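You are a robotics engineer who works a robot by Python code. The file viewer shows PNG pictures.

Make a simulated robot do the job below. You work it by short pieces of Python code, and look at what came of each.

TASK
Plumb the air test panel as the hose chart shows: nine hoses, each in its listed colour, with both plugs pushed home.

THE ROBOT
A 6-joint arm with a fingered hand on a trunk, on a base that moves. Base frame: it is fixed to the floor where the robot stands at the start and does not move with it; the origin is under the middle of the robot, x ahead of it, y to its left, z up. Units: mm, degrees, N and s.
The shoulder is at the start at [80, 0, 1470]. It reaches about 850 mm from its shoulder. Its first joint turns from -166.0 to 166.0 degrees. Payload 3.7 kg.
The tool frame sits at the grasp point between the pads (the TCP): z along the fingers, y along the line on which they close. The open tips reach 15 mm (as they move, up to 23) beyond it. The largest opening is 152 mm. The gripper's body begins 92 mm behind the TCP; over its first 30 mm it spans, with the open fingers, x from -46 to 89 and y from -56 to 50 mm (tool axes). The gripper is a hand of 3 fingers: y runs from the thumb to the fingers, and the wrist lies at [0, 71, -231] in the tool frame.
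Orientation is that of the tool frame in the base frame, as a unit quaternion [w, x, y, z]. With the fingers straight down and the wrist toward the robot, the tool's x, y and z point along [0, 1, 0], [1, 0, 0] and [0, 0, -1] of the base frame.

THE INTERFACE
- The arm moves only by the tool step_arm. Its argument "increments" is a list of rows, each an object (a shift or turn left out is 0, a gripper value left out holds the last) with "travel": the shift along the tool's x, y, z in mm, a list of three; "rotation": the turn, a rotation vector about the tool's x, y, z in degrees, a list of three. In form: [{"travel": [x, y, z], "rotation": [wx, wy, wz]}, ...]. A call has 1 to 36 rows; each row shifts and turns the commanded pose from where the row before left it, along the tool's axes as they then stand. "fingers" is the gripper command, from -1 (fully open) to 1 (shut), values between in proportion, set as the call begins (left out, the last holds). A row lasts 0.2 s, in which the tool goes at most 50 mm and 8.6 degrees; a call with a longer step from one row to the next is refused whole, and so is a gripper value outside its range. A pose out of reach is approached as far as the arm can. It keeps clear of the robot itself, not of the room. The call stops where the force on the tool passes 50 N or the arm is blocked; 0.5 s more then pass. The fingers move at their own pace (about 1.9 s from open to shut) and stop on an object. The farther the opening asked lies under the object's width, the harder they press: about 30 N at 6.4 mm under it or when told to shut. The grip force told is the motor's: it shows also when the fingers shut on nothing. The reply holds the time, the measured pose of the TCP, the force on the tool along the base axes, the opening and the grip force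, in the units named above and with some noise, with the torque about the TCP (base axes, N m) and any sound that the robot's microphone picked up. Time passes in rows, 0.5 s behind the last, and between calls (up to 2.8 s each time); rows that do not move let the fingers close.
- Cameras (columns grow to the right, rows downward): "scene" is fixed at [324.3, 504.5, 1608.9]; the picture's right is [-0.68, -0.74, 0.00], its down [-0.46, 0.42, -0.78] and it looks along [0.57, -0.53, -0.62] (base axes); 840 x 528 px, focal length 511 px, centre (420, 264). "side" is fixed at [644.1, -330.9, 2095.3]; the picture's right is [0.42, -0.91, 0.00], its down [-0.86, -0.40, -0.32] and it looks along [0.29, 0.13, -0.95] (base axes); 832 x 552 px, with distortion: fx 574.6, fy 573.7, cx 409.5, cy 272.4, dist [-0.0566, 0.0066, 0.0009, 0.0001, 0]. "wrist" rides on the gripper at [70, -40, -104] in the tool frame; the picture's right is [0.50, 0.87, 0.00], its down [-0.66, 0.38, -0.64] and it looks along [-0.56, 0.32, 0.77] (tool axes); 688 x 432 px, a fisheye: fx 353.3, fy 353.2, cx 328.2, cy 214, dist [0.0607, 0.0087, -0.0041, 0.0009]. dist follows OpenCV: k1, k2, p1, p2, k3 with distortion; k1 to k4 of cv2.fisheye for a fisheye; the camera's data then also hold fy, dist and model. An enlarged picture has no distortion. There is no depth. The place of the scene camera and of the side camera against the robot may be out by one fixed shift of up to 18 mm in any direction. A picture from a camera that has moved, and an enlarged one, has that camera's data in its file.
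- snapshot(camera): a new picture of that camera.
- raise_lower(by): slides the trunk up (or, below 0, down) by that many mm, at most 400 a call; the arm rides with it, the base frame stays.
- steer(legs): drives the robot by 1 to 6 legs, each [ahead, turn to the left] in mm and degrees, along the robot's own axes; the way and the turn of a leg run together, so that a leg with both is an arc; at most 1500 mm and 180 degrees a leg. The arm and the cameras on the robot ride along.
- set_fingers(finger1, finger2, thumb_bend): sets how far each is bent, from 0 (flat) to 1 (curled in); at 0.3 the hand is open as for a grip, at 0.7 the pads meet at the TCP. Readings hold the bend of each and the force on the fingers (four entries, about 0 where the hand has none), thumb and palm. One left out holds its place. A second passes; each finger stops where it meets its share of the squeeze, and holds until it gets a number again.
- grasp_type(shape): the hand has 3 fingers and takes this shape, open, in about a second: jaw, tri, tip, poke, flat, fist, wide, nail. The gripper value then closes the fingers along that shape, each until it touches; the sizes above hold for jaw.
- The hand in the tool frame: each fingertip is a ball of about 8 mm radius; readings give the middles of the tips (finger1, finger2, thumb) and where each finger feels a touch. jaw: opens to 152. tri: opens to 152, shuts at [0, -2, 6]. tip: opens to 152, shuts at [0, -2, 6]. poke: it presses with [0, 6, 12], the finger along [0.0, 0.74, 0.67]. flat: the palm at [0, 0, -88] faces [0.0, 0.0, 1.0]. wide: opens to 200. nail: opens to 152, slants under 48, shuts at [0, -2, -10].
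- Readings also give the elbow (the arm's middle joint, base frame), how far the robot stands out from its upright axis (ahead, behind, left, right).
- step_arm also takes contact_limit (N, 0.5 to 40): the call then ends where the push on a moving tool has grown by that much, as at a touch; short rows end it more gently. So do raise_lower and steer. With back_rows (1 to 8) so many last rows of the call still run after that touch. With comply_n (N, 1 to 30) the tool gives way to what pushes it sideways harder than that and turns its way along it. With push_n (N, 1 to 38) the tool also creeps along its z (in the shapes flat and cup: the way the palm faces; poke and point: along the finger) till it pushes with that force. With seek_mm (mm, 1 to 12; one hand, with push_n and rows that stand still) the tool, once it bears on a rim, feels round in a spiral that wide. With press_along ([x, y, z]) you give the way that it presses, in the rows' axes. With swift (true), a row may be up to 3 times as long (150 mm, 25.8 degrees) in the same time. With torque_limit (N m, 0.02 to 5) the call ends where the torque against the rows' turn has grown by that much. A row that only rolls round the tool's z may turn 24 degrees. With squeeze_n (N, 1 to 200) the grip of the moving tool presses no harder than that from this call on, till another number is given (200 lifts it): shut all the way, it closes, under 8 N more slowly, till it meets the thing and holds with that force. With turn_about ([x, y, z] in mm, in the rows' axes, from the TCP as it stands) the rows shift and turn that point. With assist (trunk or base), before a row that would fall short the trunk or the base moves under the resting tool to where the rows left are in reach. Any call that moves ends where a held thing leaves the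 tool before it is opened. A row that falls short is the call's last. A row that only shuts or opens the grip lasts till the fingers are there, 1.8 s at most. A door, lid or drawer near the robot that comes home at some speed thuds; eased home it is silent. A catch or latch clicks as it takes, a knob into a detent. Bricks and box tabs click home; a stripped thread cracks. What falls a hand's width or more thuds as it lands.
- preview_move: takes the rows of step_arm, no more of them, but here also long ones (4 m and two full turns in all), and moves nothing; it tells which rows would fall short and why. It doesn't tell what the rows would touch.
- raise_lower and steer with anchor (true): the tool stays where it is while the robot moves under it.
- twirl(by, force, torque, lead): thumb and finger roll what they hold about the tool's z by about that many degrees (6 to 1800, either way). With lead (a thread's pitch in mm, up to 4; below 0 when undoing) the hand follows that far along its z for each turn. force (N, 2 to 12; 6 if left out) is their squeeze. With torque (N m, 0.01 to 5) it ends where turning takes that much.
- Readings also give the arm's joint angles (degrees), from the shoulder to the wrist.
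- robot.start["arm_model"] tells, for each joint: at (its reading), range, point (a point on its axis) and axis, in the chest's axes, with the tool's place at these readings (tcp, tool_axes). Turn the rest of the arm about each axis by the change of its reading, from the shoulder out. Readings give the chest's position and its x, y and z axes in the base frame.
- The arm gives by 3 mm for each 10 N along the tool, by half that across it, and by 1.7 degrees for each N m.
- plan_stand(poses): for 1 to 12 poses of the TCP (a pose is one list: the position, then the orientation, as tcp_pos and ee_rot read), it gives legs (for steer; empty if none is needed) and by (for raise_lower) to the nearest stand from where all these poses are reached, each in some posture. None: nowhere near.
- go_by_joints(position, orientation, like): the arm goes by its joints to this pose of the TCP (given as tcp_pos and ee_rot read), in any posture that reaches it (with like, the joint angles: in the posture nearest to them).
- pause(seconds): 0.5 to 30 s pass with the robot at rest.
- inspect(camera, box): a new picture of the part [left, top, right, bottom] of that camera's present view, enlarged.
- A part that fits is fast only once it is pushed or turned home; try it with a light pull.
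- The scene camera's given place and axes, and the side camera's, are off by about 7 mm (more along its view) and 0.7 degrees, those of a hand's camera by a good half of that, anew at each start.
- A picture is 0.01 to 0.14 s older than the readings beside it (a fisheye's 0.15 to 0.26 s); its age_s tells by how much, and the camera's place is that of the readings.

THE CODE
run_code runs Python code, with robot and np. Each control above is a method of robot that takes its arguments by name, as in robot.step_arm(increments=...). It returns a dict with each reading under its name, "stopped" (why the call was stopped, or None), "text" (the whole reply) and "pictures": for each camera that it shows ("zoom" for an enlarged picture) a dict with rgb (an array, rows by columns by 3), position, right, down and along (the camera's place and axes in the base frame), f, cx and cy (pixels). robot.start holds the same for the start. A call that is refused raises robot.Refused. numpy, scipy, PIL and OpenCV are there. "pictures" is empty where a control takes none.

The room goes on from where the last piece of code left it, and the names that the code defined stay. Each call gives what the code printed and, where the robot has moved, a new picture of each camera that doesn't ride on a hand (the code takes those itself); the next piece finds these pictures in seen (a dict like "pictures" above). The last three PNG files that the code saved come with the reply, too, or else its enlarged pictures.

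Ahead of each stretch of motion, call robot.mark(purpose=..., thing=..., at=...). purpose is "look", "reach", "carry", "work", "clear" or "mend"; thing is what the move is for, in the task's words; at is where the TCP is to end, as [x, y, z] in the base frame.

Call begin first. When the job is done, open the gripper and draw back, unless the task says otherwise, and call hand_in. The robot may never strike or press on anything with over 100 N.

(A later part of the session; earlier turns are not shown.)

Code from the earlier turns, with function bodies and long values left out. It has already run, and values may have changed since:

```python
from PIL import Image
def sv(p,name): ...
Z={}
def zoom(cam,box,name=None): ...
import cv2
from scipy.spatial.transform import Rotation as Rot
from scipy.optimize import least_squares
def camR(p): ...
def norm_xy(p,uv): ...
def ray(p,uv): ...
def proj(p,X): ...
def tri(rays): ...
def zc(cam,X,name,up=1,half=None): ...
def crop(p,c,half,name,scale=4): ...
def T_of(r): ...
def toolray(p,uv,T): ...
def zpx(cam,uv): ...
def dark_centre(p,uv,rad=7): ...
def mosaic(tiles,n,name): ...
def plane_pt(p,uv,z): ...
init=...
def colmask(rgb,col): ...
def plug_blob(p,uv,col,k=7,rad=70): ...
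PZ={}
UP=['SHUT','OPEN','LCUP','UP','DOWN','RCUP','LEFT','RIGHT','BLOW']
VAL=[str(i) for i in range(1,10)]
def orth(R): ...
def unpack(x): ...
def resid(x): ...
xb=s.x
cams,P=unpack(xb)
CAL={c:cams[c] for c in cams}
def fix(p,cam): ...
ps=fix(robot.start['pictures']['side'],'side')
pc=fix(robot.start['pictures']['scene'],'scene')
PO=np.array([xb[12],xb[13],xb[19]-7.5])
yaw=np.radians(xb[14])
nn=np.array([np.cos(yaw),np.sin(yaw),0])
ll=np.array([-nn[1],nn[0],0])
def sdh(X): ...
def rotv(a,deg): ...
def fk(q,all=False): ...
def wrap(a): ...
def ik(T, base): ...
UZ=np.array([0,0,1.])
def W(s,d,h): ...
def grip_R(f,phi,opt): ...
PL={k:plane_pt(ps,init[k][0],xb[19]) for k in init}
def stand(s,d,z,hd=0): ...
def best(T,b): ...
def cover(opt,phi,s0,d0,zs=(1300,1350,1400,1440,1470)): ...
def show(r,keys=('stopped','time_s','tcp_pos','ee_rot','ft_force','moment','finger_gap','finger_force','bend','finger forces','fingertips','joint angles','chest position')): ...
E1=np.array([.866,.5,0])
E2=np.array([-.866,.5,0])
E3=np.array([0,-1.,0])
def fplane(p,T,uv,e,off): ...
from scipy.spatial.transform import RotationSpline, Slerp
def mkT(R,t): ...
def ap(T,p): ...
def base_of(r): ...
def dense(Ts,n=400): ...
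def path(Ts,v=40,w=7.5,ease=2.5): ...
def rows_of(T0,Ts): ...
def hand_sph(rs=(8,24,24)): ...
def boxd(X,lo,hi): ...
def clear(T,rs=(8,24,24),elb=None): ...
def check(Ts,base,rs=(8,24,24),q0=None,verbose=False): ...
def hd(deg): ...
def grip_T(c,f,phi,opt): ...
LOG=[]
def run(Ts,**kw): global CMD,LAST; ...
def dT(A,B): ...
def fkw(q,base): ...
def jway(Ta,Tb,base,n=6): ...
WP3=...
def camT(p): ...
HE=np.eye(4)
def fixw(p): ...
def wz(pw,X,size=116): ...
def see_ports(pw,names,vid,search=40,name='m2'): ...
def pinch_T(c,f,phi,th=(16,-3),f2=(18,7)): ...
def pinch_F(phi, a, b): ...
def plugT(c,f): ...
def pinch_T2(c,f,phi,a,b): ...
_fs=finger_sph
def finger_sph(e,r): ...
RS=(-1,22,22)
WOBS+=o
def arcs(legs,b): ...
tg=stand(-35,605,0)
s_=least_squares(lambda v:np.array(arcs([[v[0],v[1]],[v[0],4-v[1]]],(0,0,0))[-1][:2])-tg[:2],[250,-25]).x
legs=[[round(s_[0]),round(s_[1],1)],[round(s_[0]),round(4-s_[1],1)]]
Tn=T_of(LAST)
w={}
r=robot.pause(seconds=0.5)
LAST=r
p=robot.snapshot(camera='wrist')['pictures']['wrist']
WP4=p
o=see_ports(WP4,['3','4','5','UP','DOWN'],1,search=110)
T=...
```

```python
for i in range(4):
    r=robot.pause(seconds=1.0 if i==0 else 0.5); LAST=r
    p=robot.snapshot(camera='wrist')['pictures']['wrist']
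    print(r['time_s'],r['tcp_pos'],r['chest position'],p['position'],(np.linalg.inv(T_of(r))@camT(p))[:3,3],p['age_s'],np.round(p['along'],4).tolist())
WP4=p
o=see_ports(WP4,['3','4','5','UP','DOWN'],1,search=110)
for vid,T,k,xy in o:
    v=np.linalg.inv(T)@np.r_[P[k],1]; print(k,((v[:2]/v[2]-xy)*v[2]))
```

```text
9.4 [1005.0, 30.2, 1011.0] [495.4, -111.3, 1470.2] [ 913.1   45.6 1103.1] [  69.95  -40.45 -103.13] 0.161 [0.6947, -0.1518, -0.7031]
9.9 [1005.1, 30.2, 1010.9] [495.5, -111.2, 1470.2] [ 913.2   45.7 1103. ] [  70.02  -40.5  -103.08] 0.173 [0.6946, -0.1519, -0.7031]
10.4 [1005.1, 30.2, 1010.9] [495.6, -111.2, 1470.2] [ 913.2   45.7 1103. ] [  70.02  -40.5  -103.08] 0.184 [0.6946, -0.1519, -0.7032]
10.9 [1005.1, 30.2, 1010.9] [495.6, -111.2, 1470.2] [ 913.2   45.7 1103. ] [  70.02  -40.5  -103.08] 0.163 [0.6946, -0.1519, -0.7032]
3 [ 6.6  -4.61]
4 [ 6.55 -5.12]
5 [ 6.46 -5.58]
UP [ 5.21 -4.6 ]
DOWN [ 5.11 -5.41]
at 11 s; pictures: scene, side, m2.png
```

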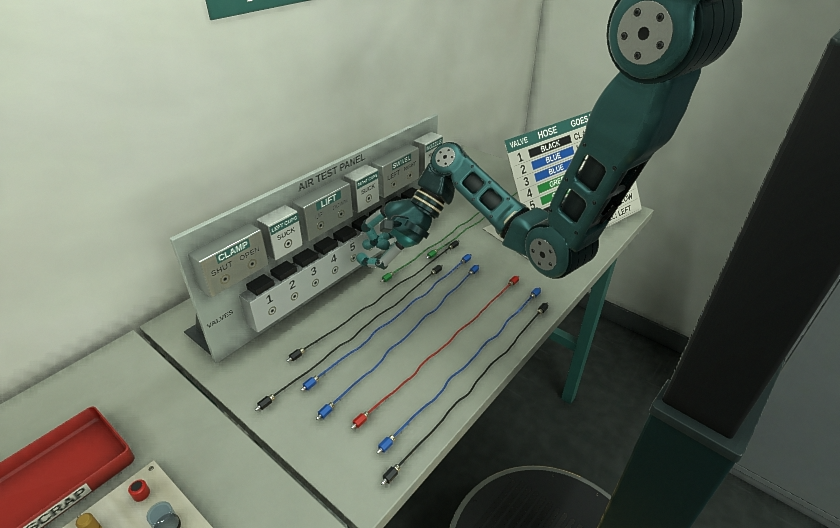

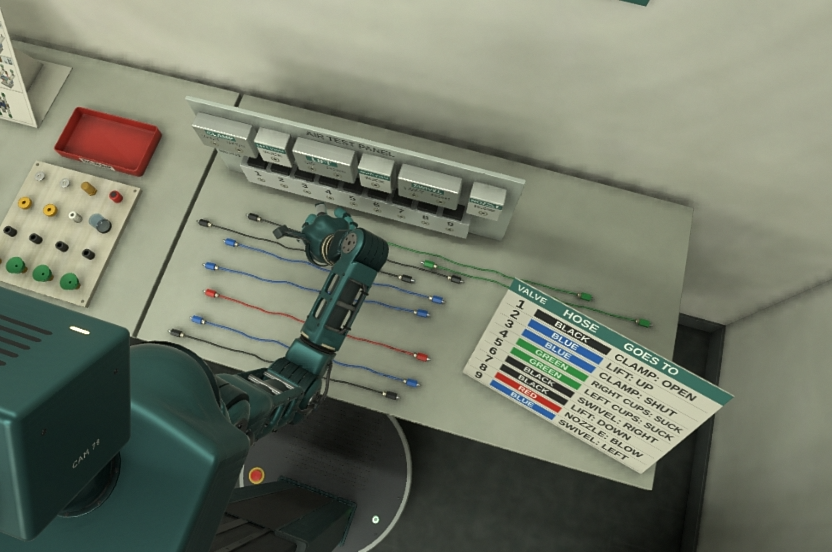

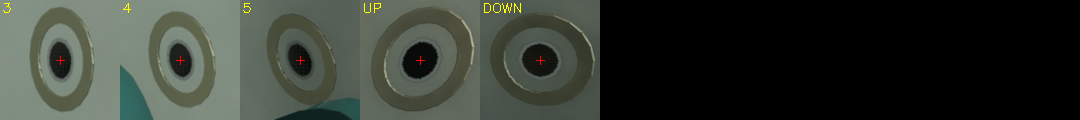

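```python
WOBS+=o
POSE0=T_of(LOG[-1]); POSE1=T_of(LAST); CAMP0=camT(WP3); CAMP1=camT(WP4)
zoom('scene',[345,200,445,288],'z4')
zoom('wrist',[100,110,260,270],'z5')
zoom('wrist',[295,170,455,330],'z6')
```

```text
at 11 s; pictures: z4.png, z5.png, z6.png
```

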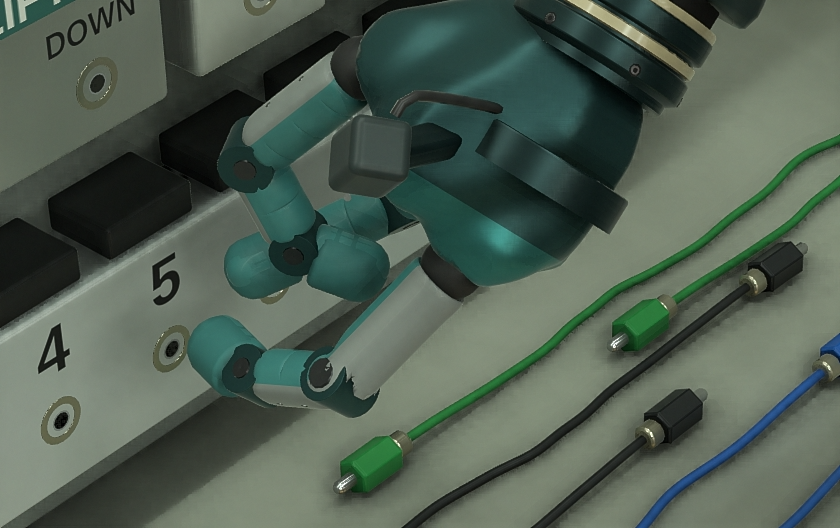

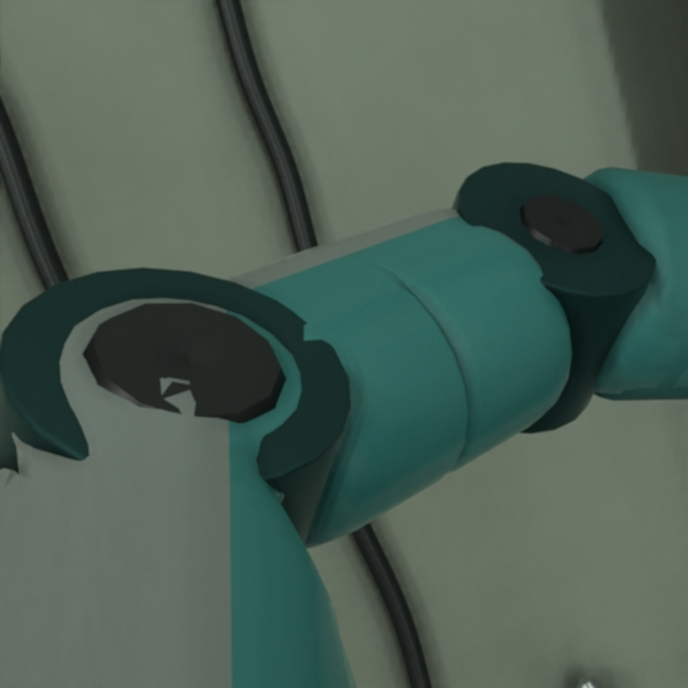

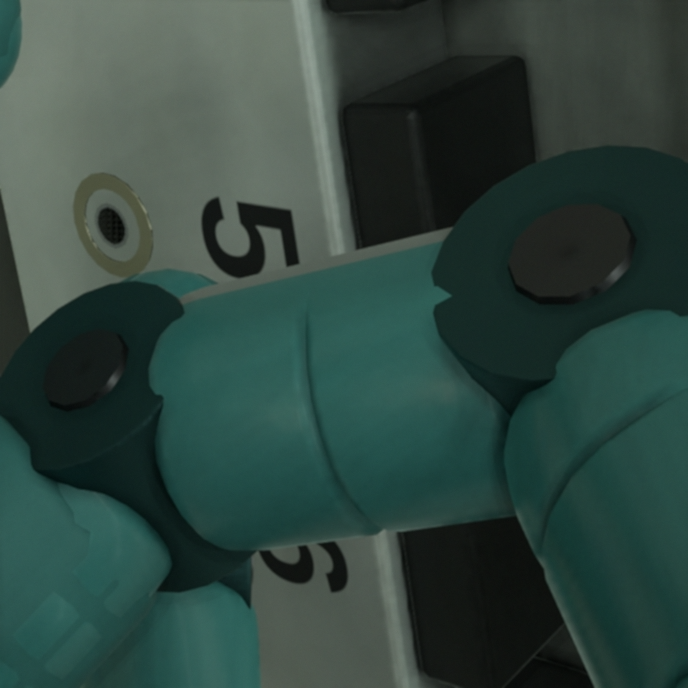

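```python
PINS={'thP':((187,358),(319,375),(367,442)),'thD':((564,221),(243,368),(273,406)),'f1P':((570,249),(245,170),(291,231)),'f1D':((84,367),(293,256),(317,293))}
HOBS=[]
for k,(a,b,c) in PINS.items():
    HOBS.append((k,'wrist',None,norm_xy(Z['z5' if k[:2]=='th' else 'z6'],a)))
    HOBS.append((k,'scene',CAMP1,norm_xy(Z['z4'],b))); 
    if k[:2]=='f1': HOBS.append((k,'scene',CAMP0,norm_xy(Z['z2'],c)))
    else: HOBS.append((k,'scene',CAMP0,norm_xy(Z['z2'],c)))
CT=np.linalg.inv(POSE1)@CAMP1   # given camera in the tool frame (at this stand)
NB=len(xb); PK=list(PINS)
def se3(v): return mkT(Rot.from_rotvec(np.radians(v[:3])).as_matrix(),v[3:6])
def unpack2(x):
    cams,P=unpack(x[:NB]); H=se3(x[NB:NB+6]); off0=x[NB+6:NB+9]; pins=x[NB+9:NB+21].reshape(4,3)
    return cams,P,H,off0,pins
def resid2(x,info=False):
    cams,P,H,off0,pins=unpack2(x); r=list(resid(x[:NB])); ww=[]
    for vid,T,k,xy in WOBS:
        T=T.copy()
        if vid==0: T[:3,3]+=off0
        T=T@H; v=T[:3,:3].T@(P[k]-T[:3,3]); e=(v[:2]/v[2]-xy)*v[2]; ww.append((vid,k,e)); r+=list(e/(0.5 if vid==0 else 0.25))
    for k,cam,T,xy in HOBS:
        Xt=pins[PK.index(k)]; Xc=ap(np.linalg.inv(CT),Xt)
        if cam=='wrist': v=ap(np.linalg.inv(H),Xc)
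        else:
            R,t=cams[cam]; v=R.T@(ap(T,Xc)+(off0 if T is CAMP0 else 0)-t)
        e=(v[:2]/v[2]-xy)*v[2]; ww.append((cam,k,e)); r+=list(e/0.4)
    r+=list(x[NB:NB+3]/0.35)+list(x[NB+3:NB+6]/3)+list(off0/np.array([2,2,1]))
    n1=np.array([.5,-.866,0])
    r+=[(pins[1][0]-pins[3]@n1)/0.3,(pins[1][0]-10)/2]
    return ww if info else np.array(r)
x2=np.r_[xb,np.zeros(9),[10,-58,-45,10,-40,-14,31,7,-41,2,-10,-33]]
def solve_ba():
    global x2,cams,P,HE,CAL,PO,nn,ll,yaw,ps,pc
    s=least_squares(resid2,x2); x2=s.x; cams,P,HE,off0,pins=unpack2(x2); CAL=dict(cams)
    PO=np.array([x2[12],x2[13],x2[19]-7.5]); yaw=np.radians(x2[14]); nn=np.array([np.cos(yaw),np.sin(yaw),0]); ll=np.array([-nn[1],nn[0],0])
    ps=fix(robot.start['pictures']['side'],'side'); pc=fix(robot.start['pictures']['scene'],'scene')
    sd=np.sqrt(np.diag(np.linalg.inv(s.jac.T@s.jac)))
    print('cost',round(s.cost,1),'n',len(s.fun)); print('cams',x2[:12]); print('panel',x2[12:20],'+-',sd[12:20]); print('HE',x2[NB:NB+9],'+-',sd[NB:NB+9]); print(pins)
    return s
s=solve_ba()
for a in resid2(x2,True): print(a)
```

```text
cost 38.1 n 207
cams [-0.83 -0.45  0.28 -6.93 -2.65 -4.65 -0.22  0.57 -0.38 -7.26 -1.2  -2.61]
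panel [1076.35    3.46    8.21  925.07 1050.25   55.09    0.03  858.12] +- [2.17 2.23 0.17 2.03 1.93 0.19 0.25 2.13]
HE [-0.34 -0.49 -0.11 -2.06 -2.28 -1.15  0.32 -0.9  -2.65] +- [0.12 0.08 0.12 0.98 2.31 2.5  1.65 1.37 0.71]
[[  9.7  -60.88 -42.65]
 [  8.77 -44.78 -11.9 ]
 [ 32.76   6.79 -40.03]
 [  1.4   -9.27 -32.31]]
(0, 'OPEN', array([-0.16, -0.39]))
(0, 'LCUP', array([-0.12, -0.32]))
(0, 'UP', array([-0.11, -0.31]))
(0, 'DOWN', array([-0.05, -0.19]))
(0, 'RCUP', array([0.06, 0.04]))
(0, 'LEFT', array([0.01, 0.05]))
(0, 'RIGHT', array([0.16, 0.22]))
(0, 'BLOW', array([0.16, 0.29]))
(0, '1', array([-0.39, -0.13]))
(0, '2', array([-0.35, -0.09]))
(0, '3', array([-0.32, -0.03]))
(0, '4', array([-0.13,  0.12]))
(0, '5', array([-0.2 ,  0.11]))
(0, '6', array([-0.15,  0.1 ]))
(0, '7', array([0.04, 0.27]))
(0, '8', array([-0.  ,  0.22]))
(0, '9', array([0.13, 0.29]))
(1, '3', array([ 0.3 , -0.32]))
(1, '4', array([ 0.36, -0.26]))
(1, '5', array([ 0.33, -0.3 ]))
(1, 'UP', array([0.  , 0.08]))
(1, 'DOWN', array([-0.18,  0.22]))
('wrist', 'thP', array([-0.12,  0.24]))
('scene', 'thP', array([-0.04, -0.27]))
('scene', 'thP', array([-0.25,  0.24]))
('wrist', 'thD', array([-0.51,  0.54]))
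('scene', 'thD', array([-0.87, -0.24]))
('scene', 'thD', array([0.2 , 0.01]))
('wrist', 'f1P', array([-0.39,  0.19]))
('scene', 'f1P', array([-0.75, -0.23]))
('scene', 'f1P', array([ 0.46, -0.05]))
('wrist', 'f1D', array([-0.17,  0.34]))
('scene', 'f1D', array([-0.45, -0.26]))
('scene', 'f1D', array([0.04, 0.29]))
at 11 s; pictures: none, as the robot has not moved
```

```python
from scipy.ndimage import map_coordinates
DIM=dict(hl=11.5,Rc=8.3,rp=2.5,lp=12.,rf=5.5,lf=8.)
def parts(D):
    a=np.radians(90+60*np.arange(6)); c=np.radians(np.arange(0,360,20))
    ring=lambda x,r,a:np.stack([np.full(len(a),x),r*np.cos(a),r*np.sin(a)],1)
    hl=D['hl']
    body=np.vstack([ring(hl,D['Rc']-.8,a),ring(hl-.8,D['Rc'],a),ring(-hl+.8,D['Rc'],a),ring(-hl,D['Rc']-.8,a)])
    pin=np.vstack([ring(hl,D['rp'],c),ring(hl+D['lp']-2.6,D['rp'],c),ring(hl+D['lp'],D['rp']*.5,c)])
    fer=np.vstack([ring(-hl,D['rf'],c),ring(-hl-D['lf']+.6,D['rf'],c),ring(-hl-D['lf'],D['rf']-.6,c)])
    return [body,pin,fer]
def teal(rgb):
    f=rgb.astype(float); R,G,B=f[...,0],f[...,1],f[...,2]
    return ((G-R)>0.22*G)&((B-R)>0.16*G)&(G>=B*0.93)&(G>20)
def samples(p,T,D,step=4):
    PP=parts(D); uv=[proj(p,ap(T,q)) for q in PP]; H=[cv2.convexHull(u.astype(np.float32),returnPoints=False).ravel() for u in uv]
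    out=[]
    for i,(u,h) in enumerate(zip(uv,H)):
        cen=u[h].mean(0)
        for a,b in zip(h,np.roll(h,-1)):
            e=u[b]-u[a]; L=np.linalg.norm(e)
            if L<1.5: continue
            n=np.array([e[1],-e[0]])/L
            if n@(u[a]-cen)<0:n=-n
            m=max(1,int(L/step))
            for t in (np.arange(m)+.5)/m:
                x=u[a]+t*e
                if any(cv2.pointPolygonTest(uv[j][H[j]].astype(np.float32),(float(x[0]),float(x[1])),True)>-2 for j in range(3) if j!=i): continue
                out.append((i,a,b,t,x,n))
    return out
def find_edges(p,S,rng,col,occ=None):
    if '_g' not in p: 
        p['_g']=cv2.GaussianBlur(p['rgb'].astype(np.float32),(0,0),0.9); p['_t']=cv2.dilate(cv2.morphologyEx(teal(p['rgb']).astype(np.uint8),cv2.MORPH_OPEN,np.ones((5,5),np.uint8)),np.ones((3,3),np.uint8))
    g=p['_g']; Hh,Ww=g.shape[:2]; ts=np.arange(-rng-1,rng+1.01,0.5); out=[]
    for (i,a,b,t,x,n) in S:
        pts=x+np.outer(ts,n)
        if pts.min()<2 or pts[:,0].max()>Ww-3 or pts[:,1].max()>Hh-3: continue
        xi=(x-3*n).round().astype(int); xo=(x+2*n).round().astype(int)
        try:
            if p['_t'][xi[1],xi[0]] or p['_t'][xo[1],xo[0]]: continue
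        except IndexError: continue
        tg=np.array([-n[1],n[0]])
        prof=np.mean([np.stack([map_coordinates(g[...,c],[pts[:,1]+o*tg[1],pts[:,0]+o*tg[0]],order=1) for c in range(3)],1) for o in(-1.2,0,1.2)],0)
        if i==0 and col!='k':
            s=prof.sum(1)+1; v={'r':prof[:,0]/s,'b':(prof[:,2]-prof[:,0])/s*.6,'g':(prof[:,1]-(prof[:,0]+prof[:,2])/2)/s}[col]; d=-(v[4:]-v[:-4])*400
        elif i==0: v=np.log(prof.mean(1)+10); d=(v[4:]-v[:-4])*80
        else: d=np.linalg.norm(prof[4:]-prof[:-4],axis=1)*.6
        tt=ts[2:-2]; dd=d*np.exp(-.5*(tt/(rng*.9))**2); j=dd.argmax()
        if d[j]<4: continue
        o=0
        if 0<j<len(d)-1 and d[j-1]-2*d[j]+d[j+1]<0: o=np.clip(.25*(d[j-1]-d[j+1])/(d[j-1]-2*d[j]+d[j+1]),-.5,.5)
        out.append((i,a,b,t,x+n*(tt[j]+o),n,min(1,d[j]/15)))
    return out
def edge_res(p,T,D,E,PP=None):
    if not E: return np.zeros(0)
    PP=PP or parts(D); X=ap(T,np.array([PP[i][a]*(1-t)+PP[i][b]*t for i,a,b,t,_,_,_ in E]))
    uv=np.atleast_2d(proj(p,X)); sc=np.linalg.norm(T[:3,3]-p['position'])/p['f']
    return ((uv-np.array([e[4] for e in E]))*np.array([e[5] for e in E])).sum(1)*sc*np.array([e[6] for e in E])
def fit_plug(views,T0,col,sig=(10,3,15,5,5,1.0),rngs=(4,2.5,1.5,1,0.7),D=None,prior=None):
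    # views: corrected pictures. sig: prior sd of roll,pitch,yaw,x,y,z about T0 (plug axes). rngs in mm
    D=D or DIM; x=np.zeros(6); PP=parts(D)
    for rg in rngs:
        T=T0@se3(x); EE=[]
        for p in views:
            sc=p['f']/np.linalg.norm(T[:3,3]-p['position'])
            EE.append(find_edges(p,samples(p,T,D,step=max(2.5,sc*0.9)),max(2.5,rg*sc),col))
        def f(x):
            T=T0@se3(x); r=np.concatenate([edge_res(p,T,D,E,PP) for p,E in zip(views,EE)])/0.25
            r=np.sign(r)*np.sqrt(2*np.log1p(r*r/2))*0.6
            return np.r_[r,x/np.array(sig),prior(T) if prior else []]
        s=least_squares(f,x); x=s.x
    T=T0@se3(x); rr=[edge_res(p,T,D,E,PP) for p,E in zip(views,EE)]
    sd=np.sqrt(np.diag(np.linalg.inv(s.jac.T@s.jac)))
    return T,dict(x=x,sd=sd,n=[len(r) for r in rr],med=[round(float(np.median(abs(r))),2) if len(r) else None for r in rr],EE=EE)
def overlay(p,T,half=30,size=260,extra=None,D=None):
    sc=p['f']/np.linalg.norm(T[:3,3]-p['position']); c=proj(p,ap(T,[2,0,0])); k=size/(2*half*sc)
    M=np.array([[k,0,size/2-k*c[0]],[0,k,size/2-k*c[1]]]); im=cv2.warpAffine(p['rgb'],M,(size,size),flags=cv2.INTER_CUBIC)
    for s_ in samples(p,T,D or DIM,step=4/k):
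        u=M@np.r_[s_[4],1]; cv2.circle(im,(int(round(u[0]*8)),int(round(u[1]*8))),3,(255,255,0),-1,cv2.LINE_AA,3)
    for X in (extra or []):
        u=M@np.r_[proj(p,X),1]; cv2.drawMarker(im,(int(round(u[0])),int(round(u[1]))),(255,0,255),cv2.MARKER_CROSS,9,1)
    return im
FIT={};tiles=[]
for k in ['b1L','rL','b2L','b3L','rR','b1R']:
    V=[fix(PZ[k,c][0],c) for c in('side','scene')]
    T,inf=fit_plug(V,plugT(P[k],ll if k[-1]=='L' else -ll),k[0]); FIT[k]=(V,T,inf); print(k,inf['x'],inf['n'],inf['med'])
keys=list(DIM)
for it in range(3):
    def f(v):
        D=dict(zip(keys,v[:6])); PP=parts(D); r=[]
        for j,(k,(V,T,inf)) in enumerate(FIT.items()):
            for p,E in zip(V,inf['EE']): r.append(edge_res(p,T@se3(v[6+6*j:12+6*j]),D,E,PP))
        return np.r_[np.concatenate(r)/.2,v[6:]*.2]
    v=least_squares(f,np.r_[[DIM[k] for k in keys],np.zeros(6*len(FIT))],loss='soft_l1').x; DIM=dict(zip(keys,v[:6].tolist())); print({k:round(a,2) for k,a in DIM.items()})
    for k,(V,T,inf) in FIT.items():
        T,inf=fit_plug(V,plugT(P[k],ll if k[-1]=='L' else -ll),k[0]); FIT[k]=(V,T,inf)
for k,(V,T,inf) in FIT.items(): print(k,inf['x'],inf['med']); tiles+=[overlay(p,T) for p in V]
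mosaic(tiles[:8],4,'m1')
```

```text
b1L [ -8.05 -13.39   0.66  -0.94  -0.17  -0.93] [91, 93] [0.17, 0.36]
rL [-8.2  -4.07  0.14 -1.25 -0.13 -0.77] [93, 102] [0.21, 0.29]
b2L [ -8.07 -10.04   5.47   0.02   0.29   0.77] [89, 93] [0.17, 0.37]
b3L [-8.97 -7.75  1.15 -1.03 -0.3  -0.92] [93, 101] [0.2, 0.41]
rR [11.23  4.76  0.86 -0.91  0.38 -0.77] [97, 65] [0.22, 0.3]
b1R [ 6.64  4.81  1.38 -1.2   0.21 -0.78] [95, 70] [0.18, 0.35]
{'hl': 11.06, 'Rc': 7.95, 'rp': 2.04, 'lp': 11.49, 'rf': 5.24, 'lf': 8.28}
{'hl': 10.77, 'Rc': 7.8, 'rp': 1.58, 'lp': 11.21, 'rf': 5.08, 'lf': 8.03}
{'hl': 10.71, 'Rc': 7.78, 'rp': 1.27, 'lp': 11.06, 'rf': 5.0, 'lf': 7.84}
b1L [ 0.08 -0.51  0.47 -0.11 -0.04 -0.07] [0.18, 0.09]
rL [ 1.32  0.16 -0.61  0.11  0.07  0.25] [0.18, 0.09]
b2L [ 1.49 -1.02  4.   -0.32 -0.13 -0.28] [0.15, 0.11]
b3L [ 0.46 -0.83  0.73 -0.31 -0.29 -0.59] [0.14, 0.09]
rR [-0.19 -0.72 -2.23 -0.16  0.38 -0.8 ] [0.17, 0.18]
b1R [-0.   -1.59 -2.16 -0.43  0.25 -0.76] [0.22, 0.21]
at 11 s; pictures: m1.png
```

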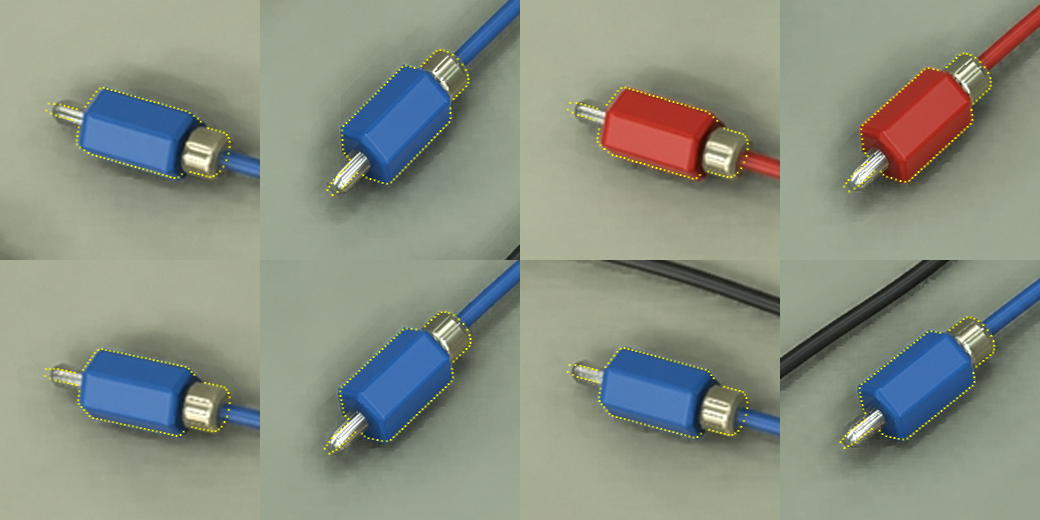

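```python
DIM=dict(hl=10.9,Rc=7.95,rp=2.4,lp=10.8,rf=5.2,lf=7.5)
def find_edges(p,S,rng,col,occ=None):
    if '_g' not in p: 
        p['_g']=cv2.GaussianBlur(p['rgb'].astype(np.float32),(0,0),0.9); p['_t']=cv2.dilate(cv2.morphologyEx(teal(p['rgb']).astype(np.uint8),cv2.MORPH_OPEN,np.ones((5,5),np.uint8)),np.ones((3,3),np.uint8))
    g=p['_g']; Hh,Ww=g.shape[:2]; ts=np.arange(-rng-1,rng+1.01,0.5); out=[]
    for (i,a,b,t,x,n) in S:
        pts=x+np.outer(ts,n)
        if pts.min()<3 or pts[:,0].max()>Ww-4 or pts[:,1].max()>Hh-4: continue
        xi=(x-3*n).round().astype(int); xo=(x+2*n).round().astype(int)
        try:
            if p['_t'][xi[1],xi[0]] or p['_t'][xo[1],xo[0]]: continue
        except IndexError: continue
        tg=np.array([-n[1],n[0]])
        prof=np.mean([np.stack([map_coordinates(g[...,c],[pts[:,1]+o*tg[1],pts[:,0]+o*tg[0]],order=1) for c in range(3)],1) for o in(-1.2,0,1.2)],0)
        if i==0 and col!='k':
            s=prof.sum(1)+1; v={'r':prof[:,0]/s,'b':(prof[:,2]-prof[:,0])/s*.6,'g':(prof[:,1]-(prof[:,0]+prof[:,2])/2)/s}[col]; d=-(v[4:]-v[:-4])*400
        elif i==0: v=np.log(prof.mean(1)+10); d=(v[4:]-v[:-4])*80
        else: d=np.linalg.norm(prof[4:]-prof[:-4],axis=1)*.6
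        tt=ts[2:-2]; dd=d*np.exp(-.5*(tt/(rng*.9))**2); j=dd.argmax()
        if i>0:
            lm=[m for m in range(1,len(d)-1) if d[m]>=d[m-1] and d[m]>d[m+1] and d[m]>max(4.5,.15*d.max())]
            if not lm: continue
            j=lm[-1]
        if d[j]<4: continue
        o=0
        if 0<j<len(d)-1 and d[j-1]-2*d[j]+d[j+1]<0: o=np.clip(.25*(d[j-1]-d[j+1])/(d[j-1]-2*d[j]+d[j+1]),-.5,.5)
        out.append((i,a,b,t,x+n*(tt[j]+o),n,min(1,d[j]/15)*(1 if i==0 else (0.7 if p['f']<2500 else 0.35))))
    return out
def fz(cam,X):
    return fix(zpx(cam,proj(ps if cam=='side' else pc,X)),cam)
HP=x2[19]
def locate(c0,f0,col,cams_=('side','scene'),name=None):
    V=[fz(c,c0) for c in cams_]
    T,inf=fit_plug(V,plugT([c0[0],c0[1],HP],f0),col,sig=(2,1.5,15,5,5,.5))
    f=T[:3,0]; print('plug at',sdh(T[:3,3]),'heading',round(np.degrees(np.arctan2(f@ll,f@nn)),1),'moved',inf['x'],inf['n'],inf['med'])
    return T,[overlay(p,T) for p in V]
PL={k:plane_pt(ps,init[k][0],HP) for k in init}
Tp,t1=locate(PL['k3L'],ll,'k'); Tq,t2=locate(PL['k3R'],-ll,'k'); mosaic(t1+t2,4,'m1')
print('chart base corner',sdh(plane_pt(pc,(484,229),PO[2])),sdh(plane_pt(pc,(536,262),PO[2])))
# finger model for this grip
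TH=np.array([-0.7,-25.0,0.1]); F2=E2*10+UZ*6.3
def seg(e,pts):
    S=[]
    for (a,ra),(c,rc),n in zip(pts[:-1],pts[1:],(2,3,4)):
        for t in np.linspace(0,1,n+1): S.append(np.r_[e*(a[0]+t*(c[0]-a[0]))+UZ*(a[1]+t*(c[1]-a[1])),ra+t*(rc-ra)])
    return S
def finger_sph(e,r):
    if r<0: return seg(e,[((-21,-48),10),((-3.4,-32.3),9),((31.8,-40),11),((36,-93),13)])
    if e is E3: return seg(e,[((r,.1+(r-25)*.6),8),((44.8+(r-25)*.7,-11.9),8.5),((60.9,-42.7),11),((36,-93),13)])
    return _fs(e,r)
B=base_of(LAST); print(B)
for phi in(40,45,50):
    F=pinch_F(phi,TH,F2)
    print(phi,'valve',{k:v for k,v in clear(plugT(P['1']-14*nn+2*UZ,nn)@np.linalg.inv(F),(-1,10,25)).items() if v[0]<60})
    for sk in(0,8):
        T=plugT(Tp[:3,3]+2*UZ,hd(90-sk))@np.linalg.inv(F); r=ik(T,B)
        print('   pick',sk,{k:v for k,v in clear(T,(-1,10,25)).items() if v[0]<60},r[0][:2] if r else None)
```

```text
plug at [231.99  68.07   6.73] heading 88.0 moved [ 0.29 -0.06 -2.    1.59 -0.04 -0.77] [85, 96] [0.15, 0.1]
plug at [-262.31   85.26    6.79] heading -91.4 moved [ 0.75  1.32 -1.43 -0.35 -0.53 -0.71] [91, 56] [0.08, 0.18]
chart base corner [-376.89   98.72    0.  ] [-338.16  275.78    0.  ]
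(495.6, -111.2, np.float64(5.687218973762803), 1470.2)
40 valve {'manif': (5.5, 'th'), 'solen': (7.4, 'f1'), 'upper': (10.4, 'cam'), 'plate': (42.4, 'f1')}
   pick 0 {'manif': (26.6, 'f2'), 'solen': (30.1, 'wrist'), 'upper': (-11.7, 'wrist'), 'plate': (27.3, 'wrist'), 'table': (1.0, 'f2')} None
   pick 8 {'manif': (34.4, 'f2'), 'solen': (44.5, 'wrist'), 'upper': (7.8, 'wrist'), 'plate': (46.8, 'wrist'), 'table': (1.0, 'f2')} None
45 valve {'manif': (5.5, 'th'), 'solen': (12.6, 'f1'), 'upper': (21.0, 'cam'), 'plate': (44.5, 'th')}
   pick 0 {'manif': (28.5, 'f2'), 'solen': (23.2, 'wrist'), 'upper': (-11.7, 'wrist'), 'plate': (27.3, 'wrist'), 'table': (0.1, 'f2')} None
   pick 8 {'manif': (36.3, 'f2'), 'solen': (37.7, 'wrist'), 'upper': (10.2, 'wrist'), 'plate': (49.2, 'wrist'), 'table': (0.1, 'f2')} None
50 valve {'manif': (5.5, 'th'), 'solen': (17.7, 'f1'), 'upper': (31.4, 'cam'), 'plate': (44.5, 'th')}
   pick 0 {'manif': (24.1, 'wrist'), 'solen': (12.1, 'wrist'), 'upper': (-11.7, 'wrist'), 'plate': (27.3, 'wrist'), 'table': (-1.6, 'f2')} None
   pick 8 {'manif': (38.6, 'f2'), 'solen': (30.5, 'wrist'), 'upper': (12.5, 'wrist'), 'plate': (51.5, 'wrist'), 'table': (-1.6, 'f2')} None
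at 11 s; pictures: m1.png
```

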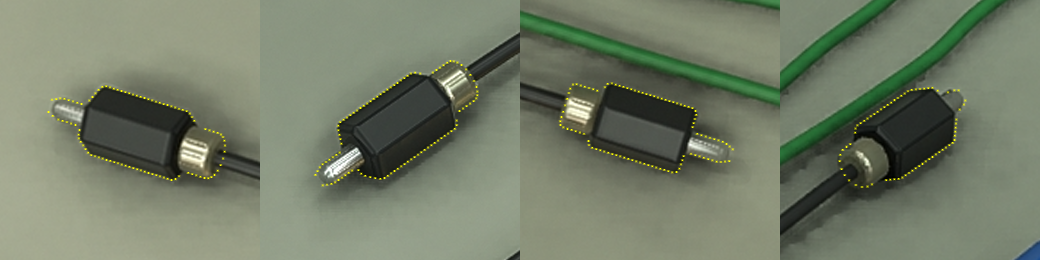

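```python
def head(T): f=T[:3,0]; return np.degrees(np.arctan2(f@ll,f@nn))
PHI=48; F=pinch_F(PHI,TH,F2); CMD=T_of(LAST)
def pickT(Tp,skew,up,back=2.0):
    c=Tp[:3,3]-back*Tp[:3,0]; c=np.array([c[0],c[1],HP-0.6+up])
    return plugT(c,hd(head(Tp)+skew))@np.linalg.inv(F)
def up(T,dz): T=T.copy(); T[2,3]+=dz; return T
for z in(1350,1380,1400):
    b=B[:3]+(z,); print(z,[None if not ik(T,b) else ik(T,b)[0][0].round(0) for T in(pickT(Tp,-13,2),pickT(Tp,-13,30))],clear(pickT(Tp,-13,2),(-1,14,27))['upper'])
Th=up(pickT(Tp,-13,32),100)
mid=mkT(Slerp([0,1],Rot.from_matrix([CMD[:3,:3],Th[:3,:3]]))(.5).as_matrix(),(CMD[:3,3]+Th[:3,3])/2-12*nn)
Ts=path([CMD,mid,Th]); check(Ts,B,(-1,20,28))
print(robot.preview_move(increments=rows_of(CMD,Ts))['text'])
```

```text
1350 [array([ -15.,   25.,   70.,   45., -102.,    9.]), array([ -15.,   25.,   76.,   46., -106.,   13.])] (32.1, 'wrist')
1380 [array([-15.,  26.,  62.,  44., -97.,   4.]), array([ -15.,   25.,   69.,   45., -102.,    9.])] (32.1, 'wrist')
1400 [array([-15.,  27.,  56.,  44., -93.,   0.]), array([-15.,  25.,  64.,  44., -99.,   5.])] (32.1, 'wrist')
rows 8 joint margin (np.float64(9.8), 3, array([  -4.,   12.,   92.,   46., -105.,   14.])) max jump 7.3 {'manif': (38.9, 'f2', 7), 'solen': (40.1, 'f2', 7), 'upper': (45.5, 'f2', 7)}
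every row is in reach
fingertips at the last pose, as now bent (base frame): [[964.0, 176.0, 1012.0], [1007.0, 205.0, 978.0], [961.0, 224.0, 989.0]]
at 11 s; pictures: scene, side
```

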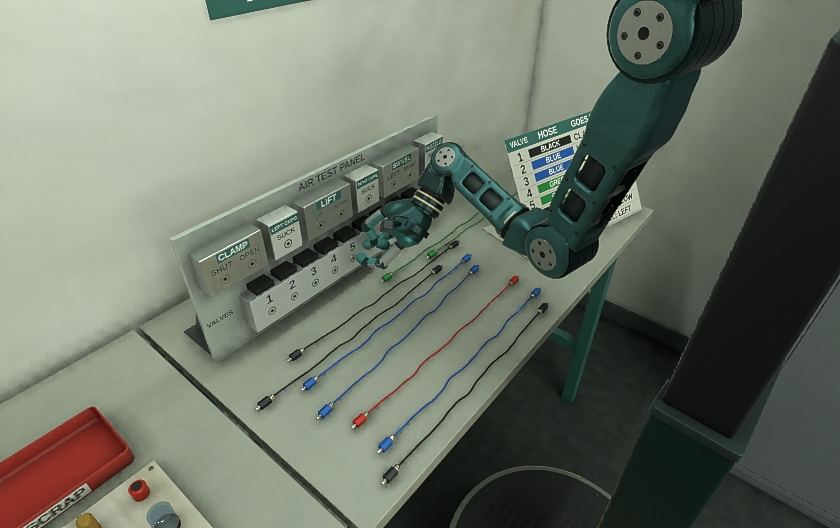

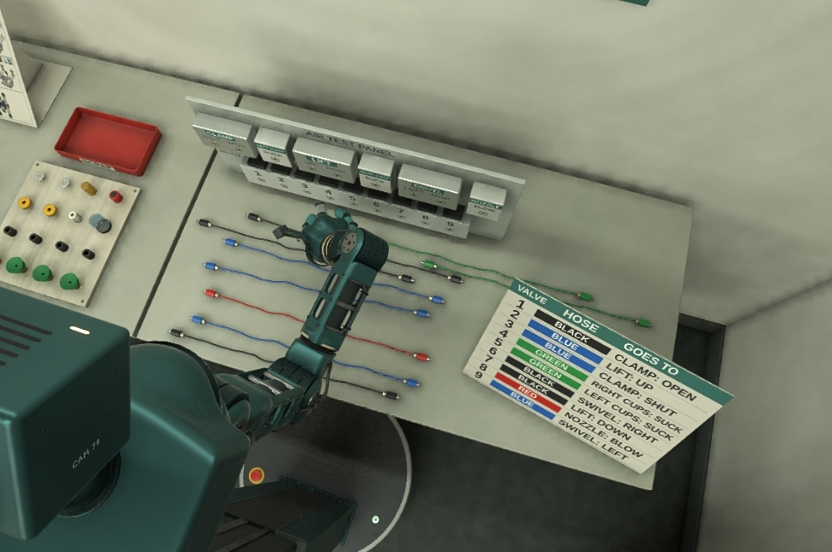

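```python
Th=up(pickT(Tp,-9,30),70)
mid=mkT(Slerp([0,1],Rot.from_matrix([CMD[:3,:3],Th[:3,:3]]))(.5).as_matrix(),(CMD[:3,3]+Th[:3,3])/2-12*nn+10*UZ)
Ts=path([CMD,mid,Th]); check(Ts,B,(-1,20,28)); print(ik(pickT(Tp,-9,0),B[:3]+(1400,))[0][:2],clear(pickT(Tp,-9,2),(-1,14,27)))
robot.mark(purpose='reach',thing='black hose, first plug',at=[float(a) for a in pickT(Tp,-9,2)[:3,3]])
r=robot.set_fingers(finger2=0.67,thumb_bend=0.56)
r=run(Ts); show(r); print(dT(CMD,T_of(r)))
r=robot.raise_lower(by=-70); CMD=up(CMD,-70)
r=robot.pause(seconds=0.5); LAST=r; show(r); print(dT(CMD,T_of(r)))
def wsnap(name='w0',scale=1.5):
    p=robot.snapshot(camera='wrist')['pictures']['wrist']
    if name: Image.fromarray(cv2.resize(p['rgb'],None,fx=scale,fy=scale,interpolation=cv2.INTER_CUBIC)).save(name+'.png')
    return p
pw=wsnap(); print((np.linalg.inv(T_of(r))@camT(pw))[:3,3])
```

```text
rows 8 joint margin (np.float64(9.3), 3, array([  -4.,   13.,   89.,   46., -106.,   11.])) max jump 10.6 {'manif': (33.9, 'f2', 7), 'solen': (38.5, 'f2', 7), 'upper': (28.0, 'wrist', 7), 'plate': (59.4, 'wrist', 7)}
(array([-14.9 ,  29.82,  49.79,  42.72, -94.42,  -4.81]), np.float64(20.584514013267054)) {'manif': (40.2, 'f2'), 'solen': (40.5, 'wrist'), 'upper': (20.4, 'wrist'), 'plate': (59.4, 'wrist'), 'table': (-1.2, 'f2'), 'chart': (382.4, 'wrist')}
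stopped=None | time_s=13.9 | tcp_pos=[983.9, 222.8, 963.8] | ee_rot=[-0.165, 0.604, 0.681, 0.379] | ft_force=[0.0, 0.5, 0.1] | moment=[0.0, -0.03, 0.0] | finger_gap=39.1 | finger_force=0.0 | bend=[1.0, 0.67, 0.58] | finger forces=[0.1, 0.0, 0.1, 0.1, 0.1, 0.0] | fingertips=[[-18.2, -10.7, -47.7], [-12.1, 7.1, 5.3], [0.5, -27.2, 0.5]] | joint angles=[-15.0, 28.0, 0.0, 59.4, 43.3, -100.0, 0.7] | chest position=[495.3, -111.3, 1470.2]
(array([ 0.13,  0.65, -2.2 ]), array([-0.15,  0.02, -0.19]))
stopped=None | time_s=15.8 | tcp_pos=[984.8, 222.8, 895.0] | ee_rot=[-0.166, 0.604, 0.681, 0.379] | ft_force=[-0.4, -0.2, 0.0] | moment=[-0.02, 0.0, -0.03] | finger_gap=39.1 | finger_force=0.1 | bend=[1.0, 0.67, 0.58] | finger forces=[0.1, 0.0, 0.0, 0.1, 0.0, 0.1] | fingertips=[[-18.2, -10.7, -47.7], [-12.1, 7.1, 5.3], [0.5, -27.2, 0.5]] | joint angles=[-15.0, 28.1, 0.0, 59.3, 43.4, -100.0, 0.8] | chest position=[495.9, -111.3, 1401.1]
(array([ 1.03,  0.65, -1.  ]), array([-0.08,  0.09, -0.15]))
[  70.14  -40.65 -103.34]
at 16 s; pictures: scene, side, w0.png
```

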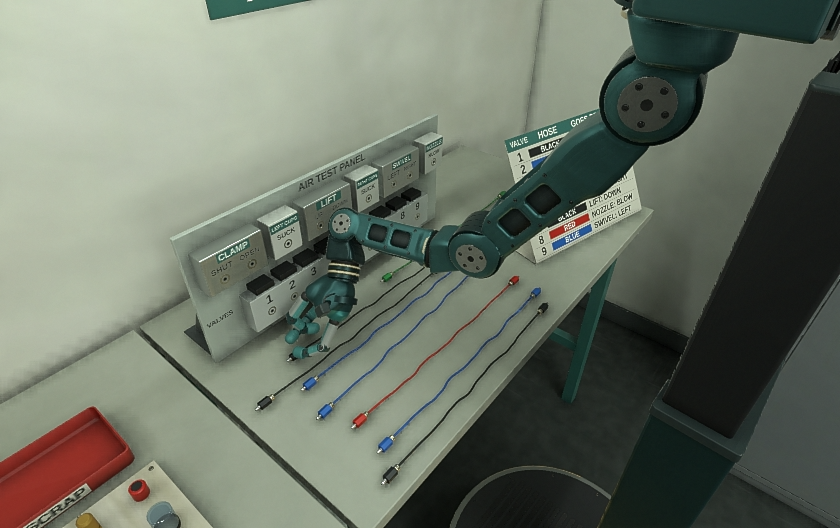

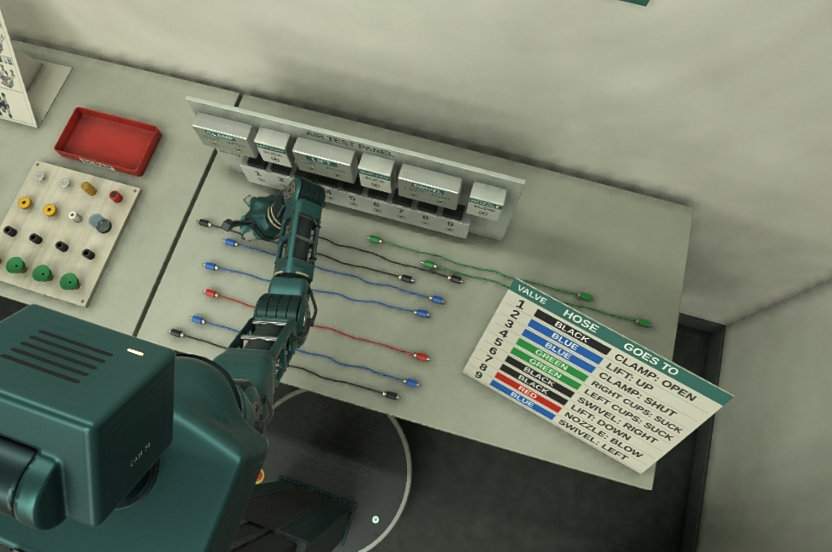

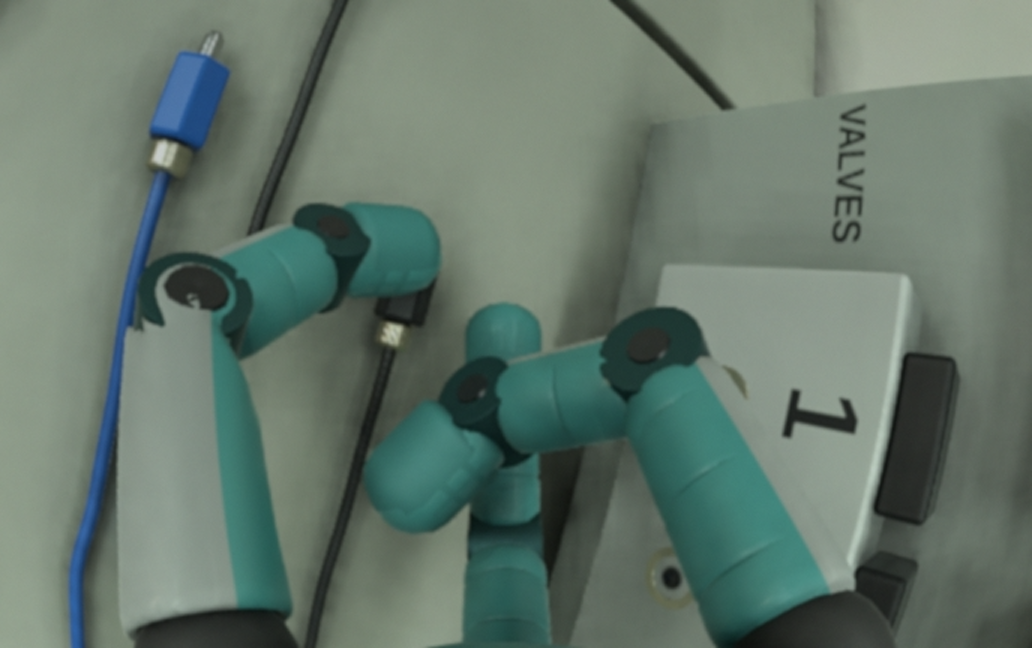

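```python
pz=wz(pw,P['b3L'],140); T,inf=fit_plug([fixw(pz)],FIT['b3L'][1],'b',sig=(3,2,3,5,5,2)); print(inf['x'],inf['sd'],inf['n'],inf['med'])
t=[overlay(fixw(pz),T,size=400)]
WOBS.append((2,camT(pz),'b3L',norm_xy(pz,proj(fixw(pz),T[:3,3]))))
o=see_ports(pw,['2'],2,search=60); WOBS+=o
pk=wz(pw,Tp[:3,3],116); t.append(overlay(fixw(pk),Tp,size=400))
s=solve_ba()
for a in resid2(x2,True):
    if a[0] in(1,2): print(a)
HP=x2[19]
V=[fix(PZ['k3L',c][0],c) for c in('side','scene')]
Tp,inf=fit_plug(V,plugT([Tp[0,3],Tp[1,3],HP],Tp[:3,0]),'k',sig=(2,1.5,15,5,5,1)); print(sdh(Tp[:3,3]),head(Tp),inf['x'])
t.append(overlay(fixw(pk),Tp,size=400)); mosaic(t,3,'m1')
```

```text
[-0.36  0.72 -0.89 -0.4  -0.94  0.18] [1.05 1.56 0.22 0.16 0.06 0.45] [135] [0.03]
cost 40.5 n 211
cams [-0.82 -0.49  0.27 -5.98 -0.67 -6.28 -0.22  0.53 -0.39 -7.11  1.18 -4.29]
panel [1077.31    5.66    8.21  924.31 1049.42   55.06   -0.07  857.22] +- [1.41 1.22 0.16 1.67 1.51 0.14 0.23 1.74]
HE [-0.34 -0.47 -0.08 -2.24 -4.65 -0.14  0.34 -0.63 -2.86] +- [0.12 0.08 0.11 0.85 0.97 1.55 1.3  1.29 0.69]
[[ 10.69 -61.58 -40.39]
 [  9.77 -45.47  -9.68]
 [ 33.73   6.04 -37.82]
 [  2.28  -9.94 -30.02]]
(1, '3', array([ 0.3 , -0.33]))
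(1, '4', array([ 0.37, -0.26]))
(1, '5', array([ 0.37, -0.29]))
(1, 'UP', array([0.02, 0.06]))
(1, 'DOWN', array([-0.15,  0.21]))
(2, 'b3L', array([ 0.16, -0.17]))
(2, '2', array([-0.24,  0.18]))
[231.83  67.94   6.75] 88.05059631736232 [ 0.35 -0.08  0.04  1.94 -1.36 -0.75]
at 16 s; pictures: m2.png, m1.png
```

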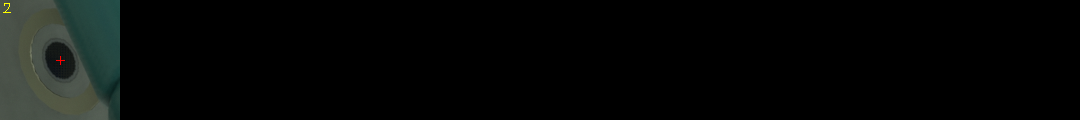

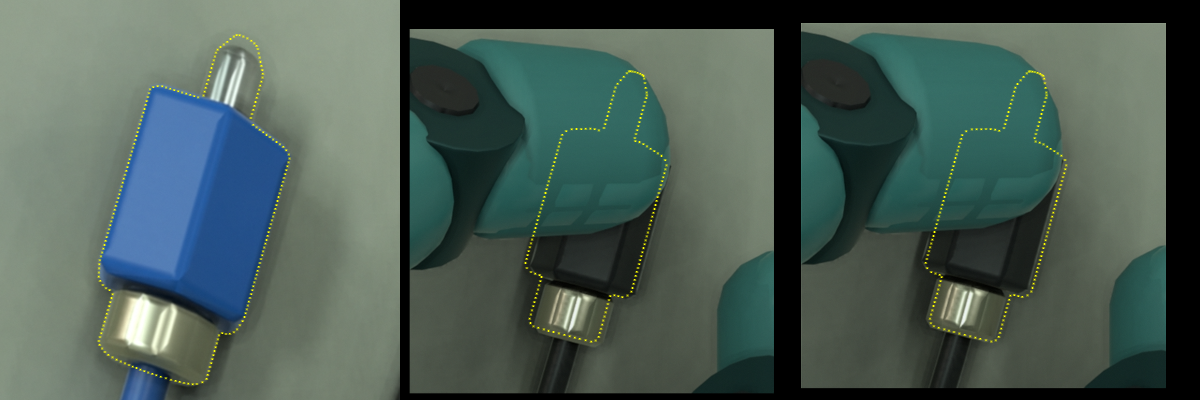

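```python
def tips(r): return ap(T_of(r),r['fingertips'])
def rel(Tp,X): return ap(np.linalg.inv(Tp),X)
Tg=pickT(Tp,-9,0); err=T_of(LAST)[:3,3]-CMD[:3,3]; print(err)
print('open tips in plug frame at goal',rel(Tp,ap(Tg,LAST['fingertips'])))
def corr(T,err): T=T.copy(); T[:3,3]-=err; return T
Ts=path([CMD,corr(up(Tg,8),err)],v=8,ease=1.5)+[corr(up(Tg,z),err) for z in(6.5,5,4,3,2,1,0)]
r=run(Ts,contact_limit=2.5); show(r); print(r['text'].split('\n')[0:3]); print(rel(Tp,tips(r)))
pw=wsnap(None); pk=wz(pw,Tp[:3,3],140); 
mosaic([overlay(fixw(pk),Tp,half=40,size=450),overlay(fz('scene',Tp[:3,3]),Tp,half=45,size=450)],2,'m1')
```

```text
[ 1.03  0.65 -1.  ]
open tips in plug frame at goal [[-46.61  14.54  24.09]
 [ -7.87 -17.79  -0.76]
 [  1.87  17.75  -0.11]]
STOPPED stopped in row 11: the force on the tool changed by as much as was asked; the commanded pose now lies on the row's line, as far along as the tool got
stopped=stopped in row 11: the force on the tool changed by as much as was asked; the commanded pose now lies on the row's line, as far along as the tool got | time_s=18.7 | tcp_pos=[984.9, 223.8, 867.8] | ee_rot=[-0.165, 0.604, 0.682, 0.379] | ft_force=[-1.0, 1.3, 2.0] | moment=[0.01, -0.02, -0.02] | finger_gap=39.1 | finger_force=1.0 | bend=[1.0, 0.67, 0.58] | finger forces=[0.0, 2.3, 0.0, 0.1, 0.0, 0.0] | fingertips=[[-18.2, -10.7, -47.7], [-12.1, 7.1, 5.3], [0.5, -27.2, 0.5]] | joint angles=[-15.1, 30.0, 0.0, 50.3, 42.8, -94.7, -4.0] | chest position=[494.0, -110.7, 1400.7]
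['time_s: 18.7', 'tcp_pos: [984.9, 223.8, 867.8]', 'ee_rot: [-0.165, 0.604, 0.682, 0.379]']
[[-46.92  14.74  26.94]
 [ -8.36 -17.7    1.96]
 [  1.49  17.81   2.59]]
at 19 s; pictures: scene, side, m1.png
```

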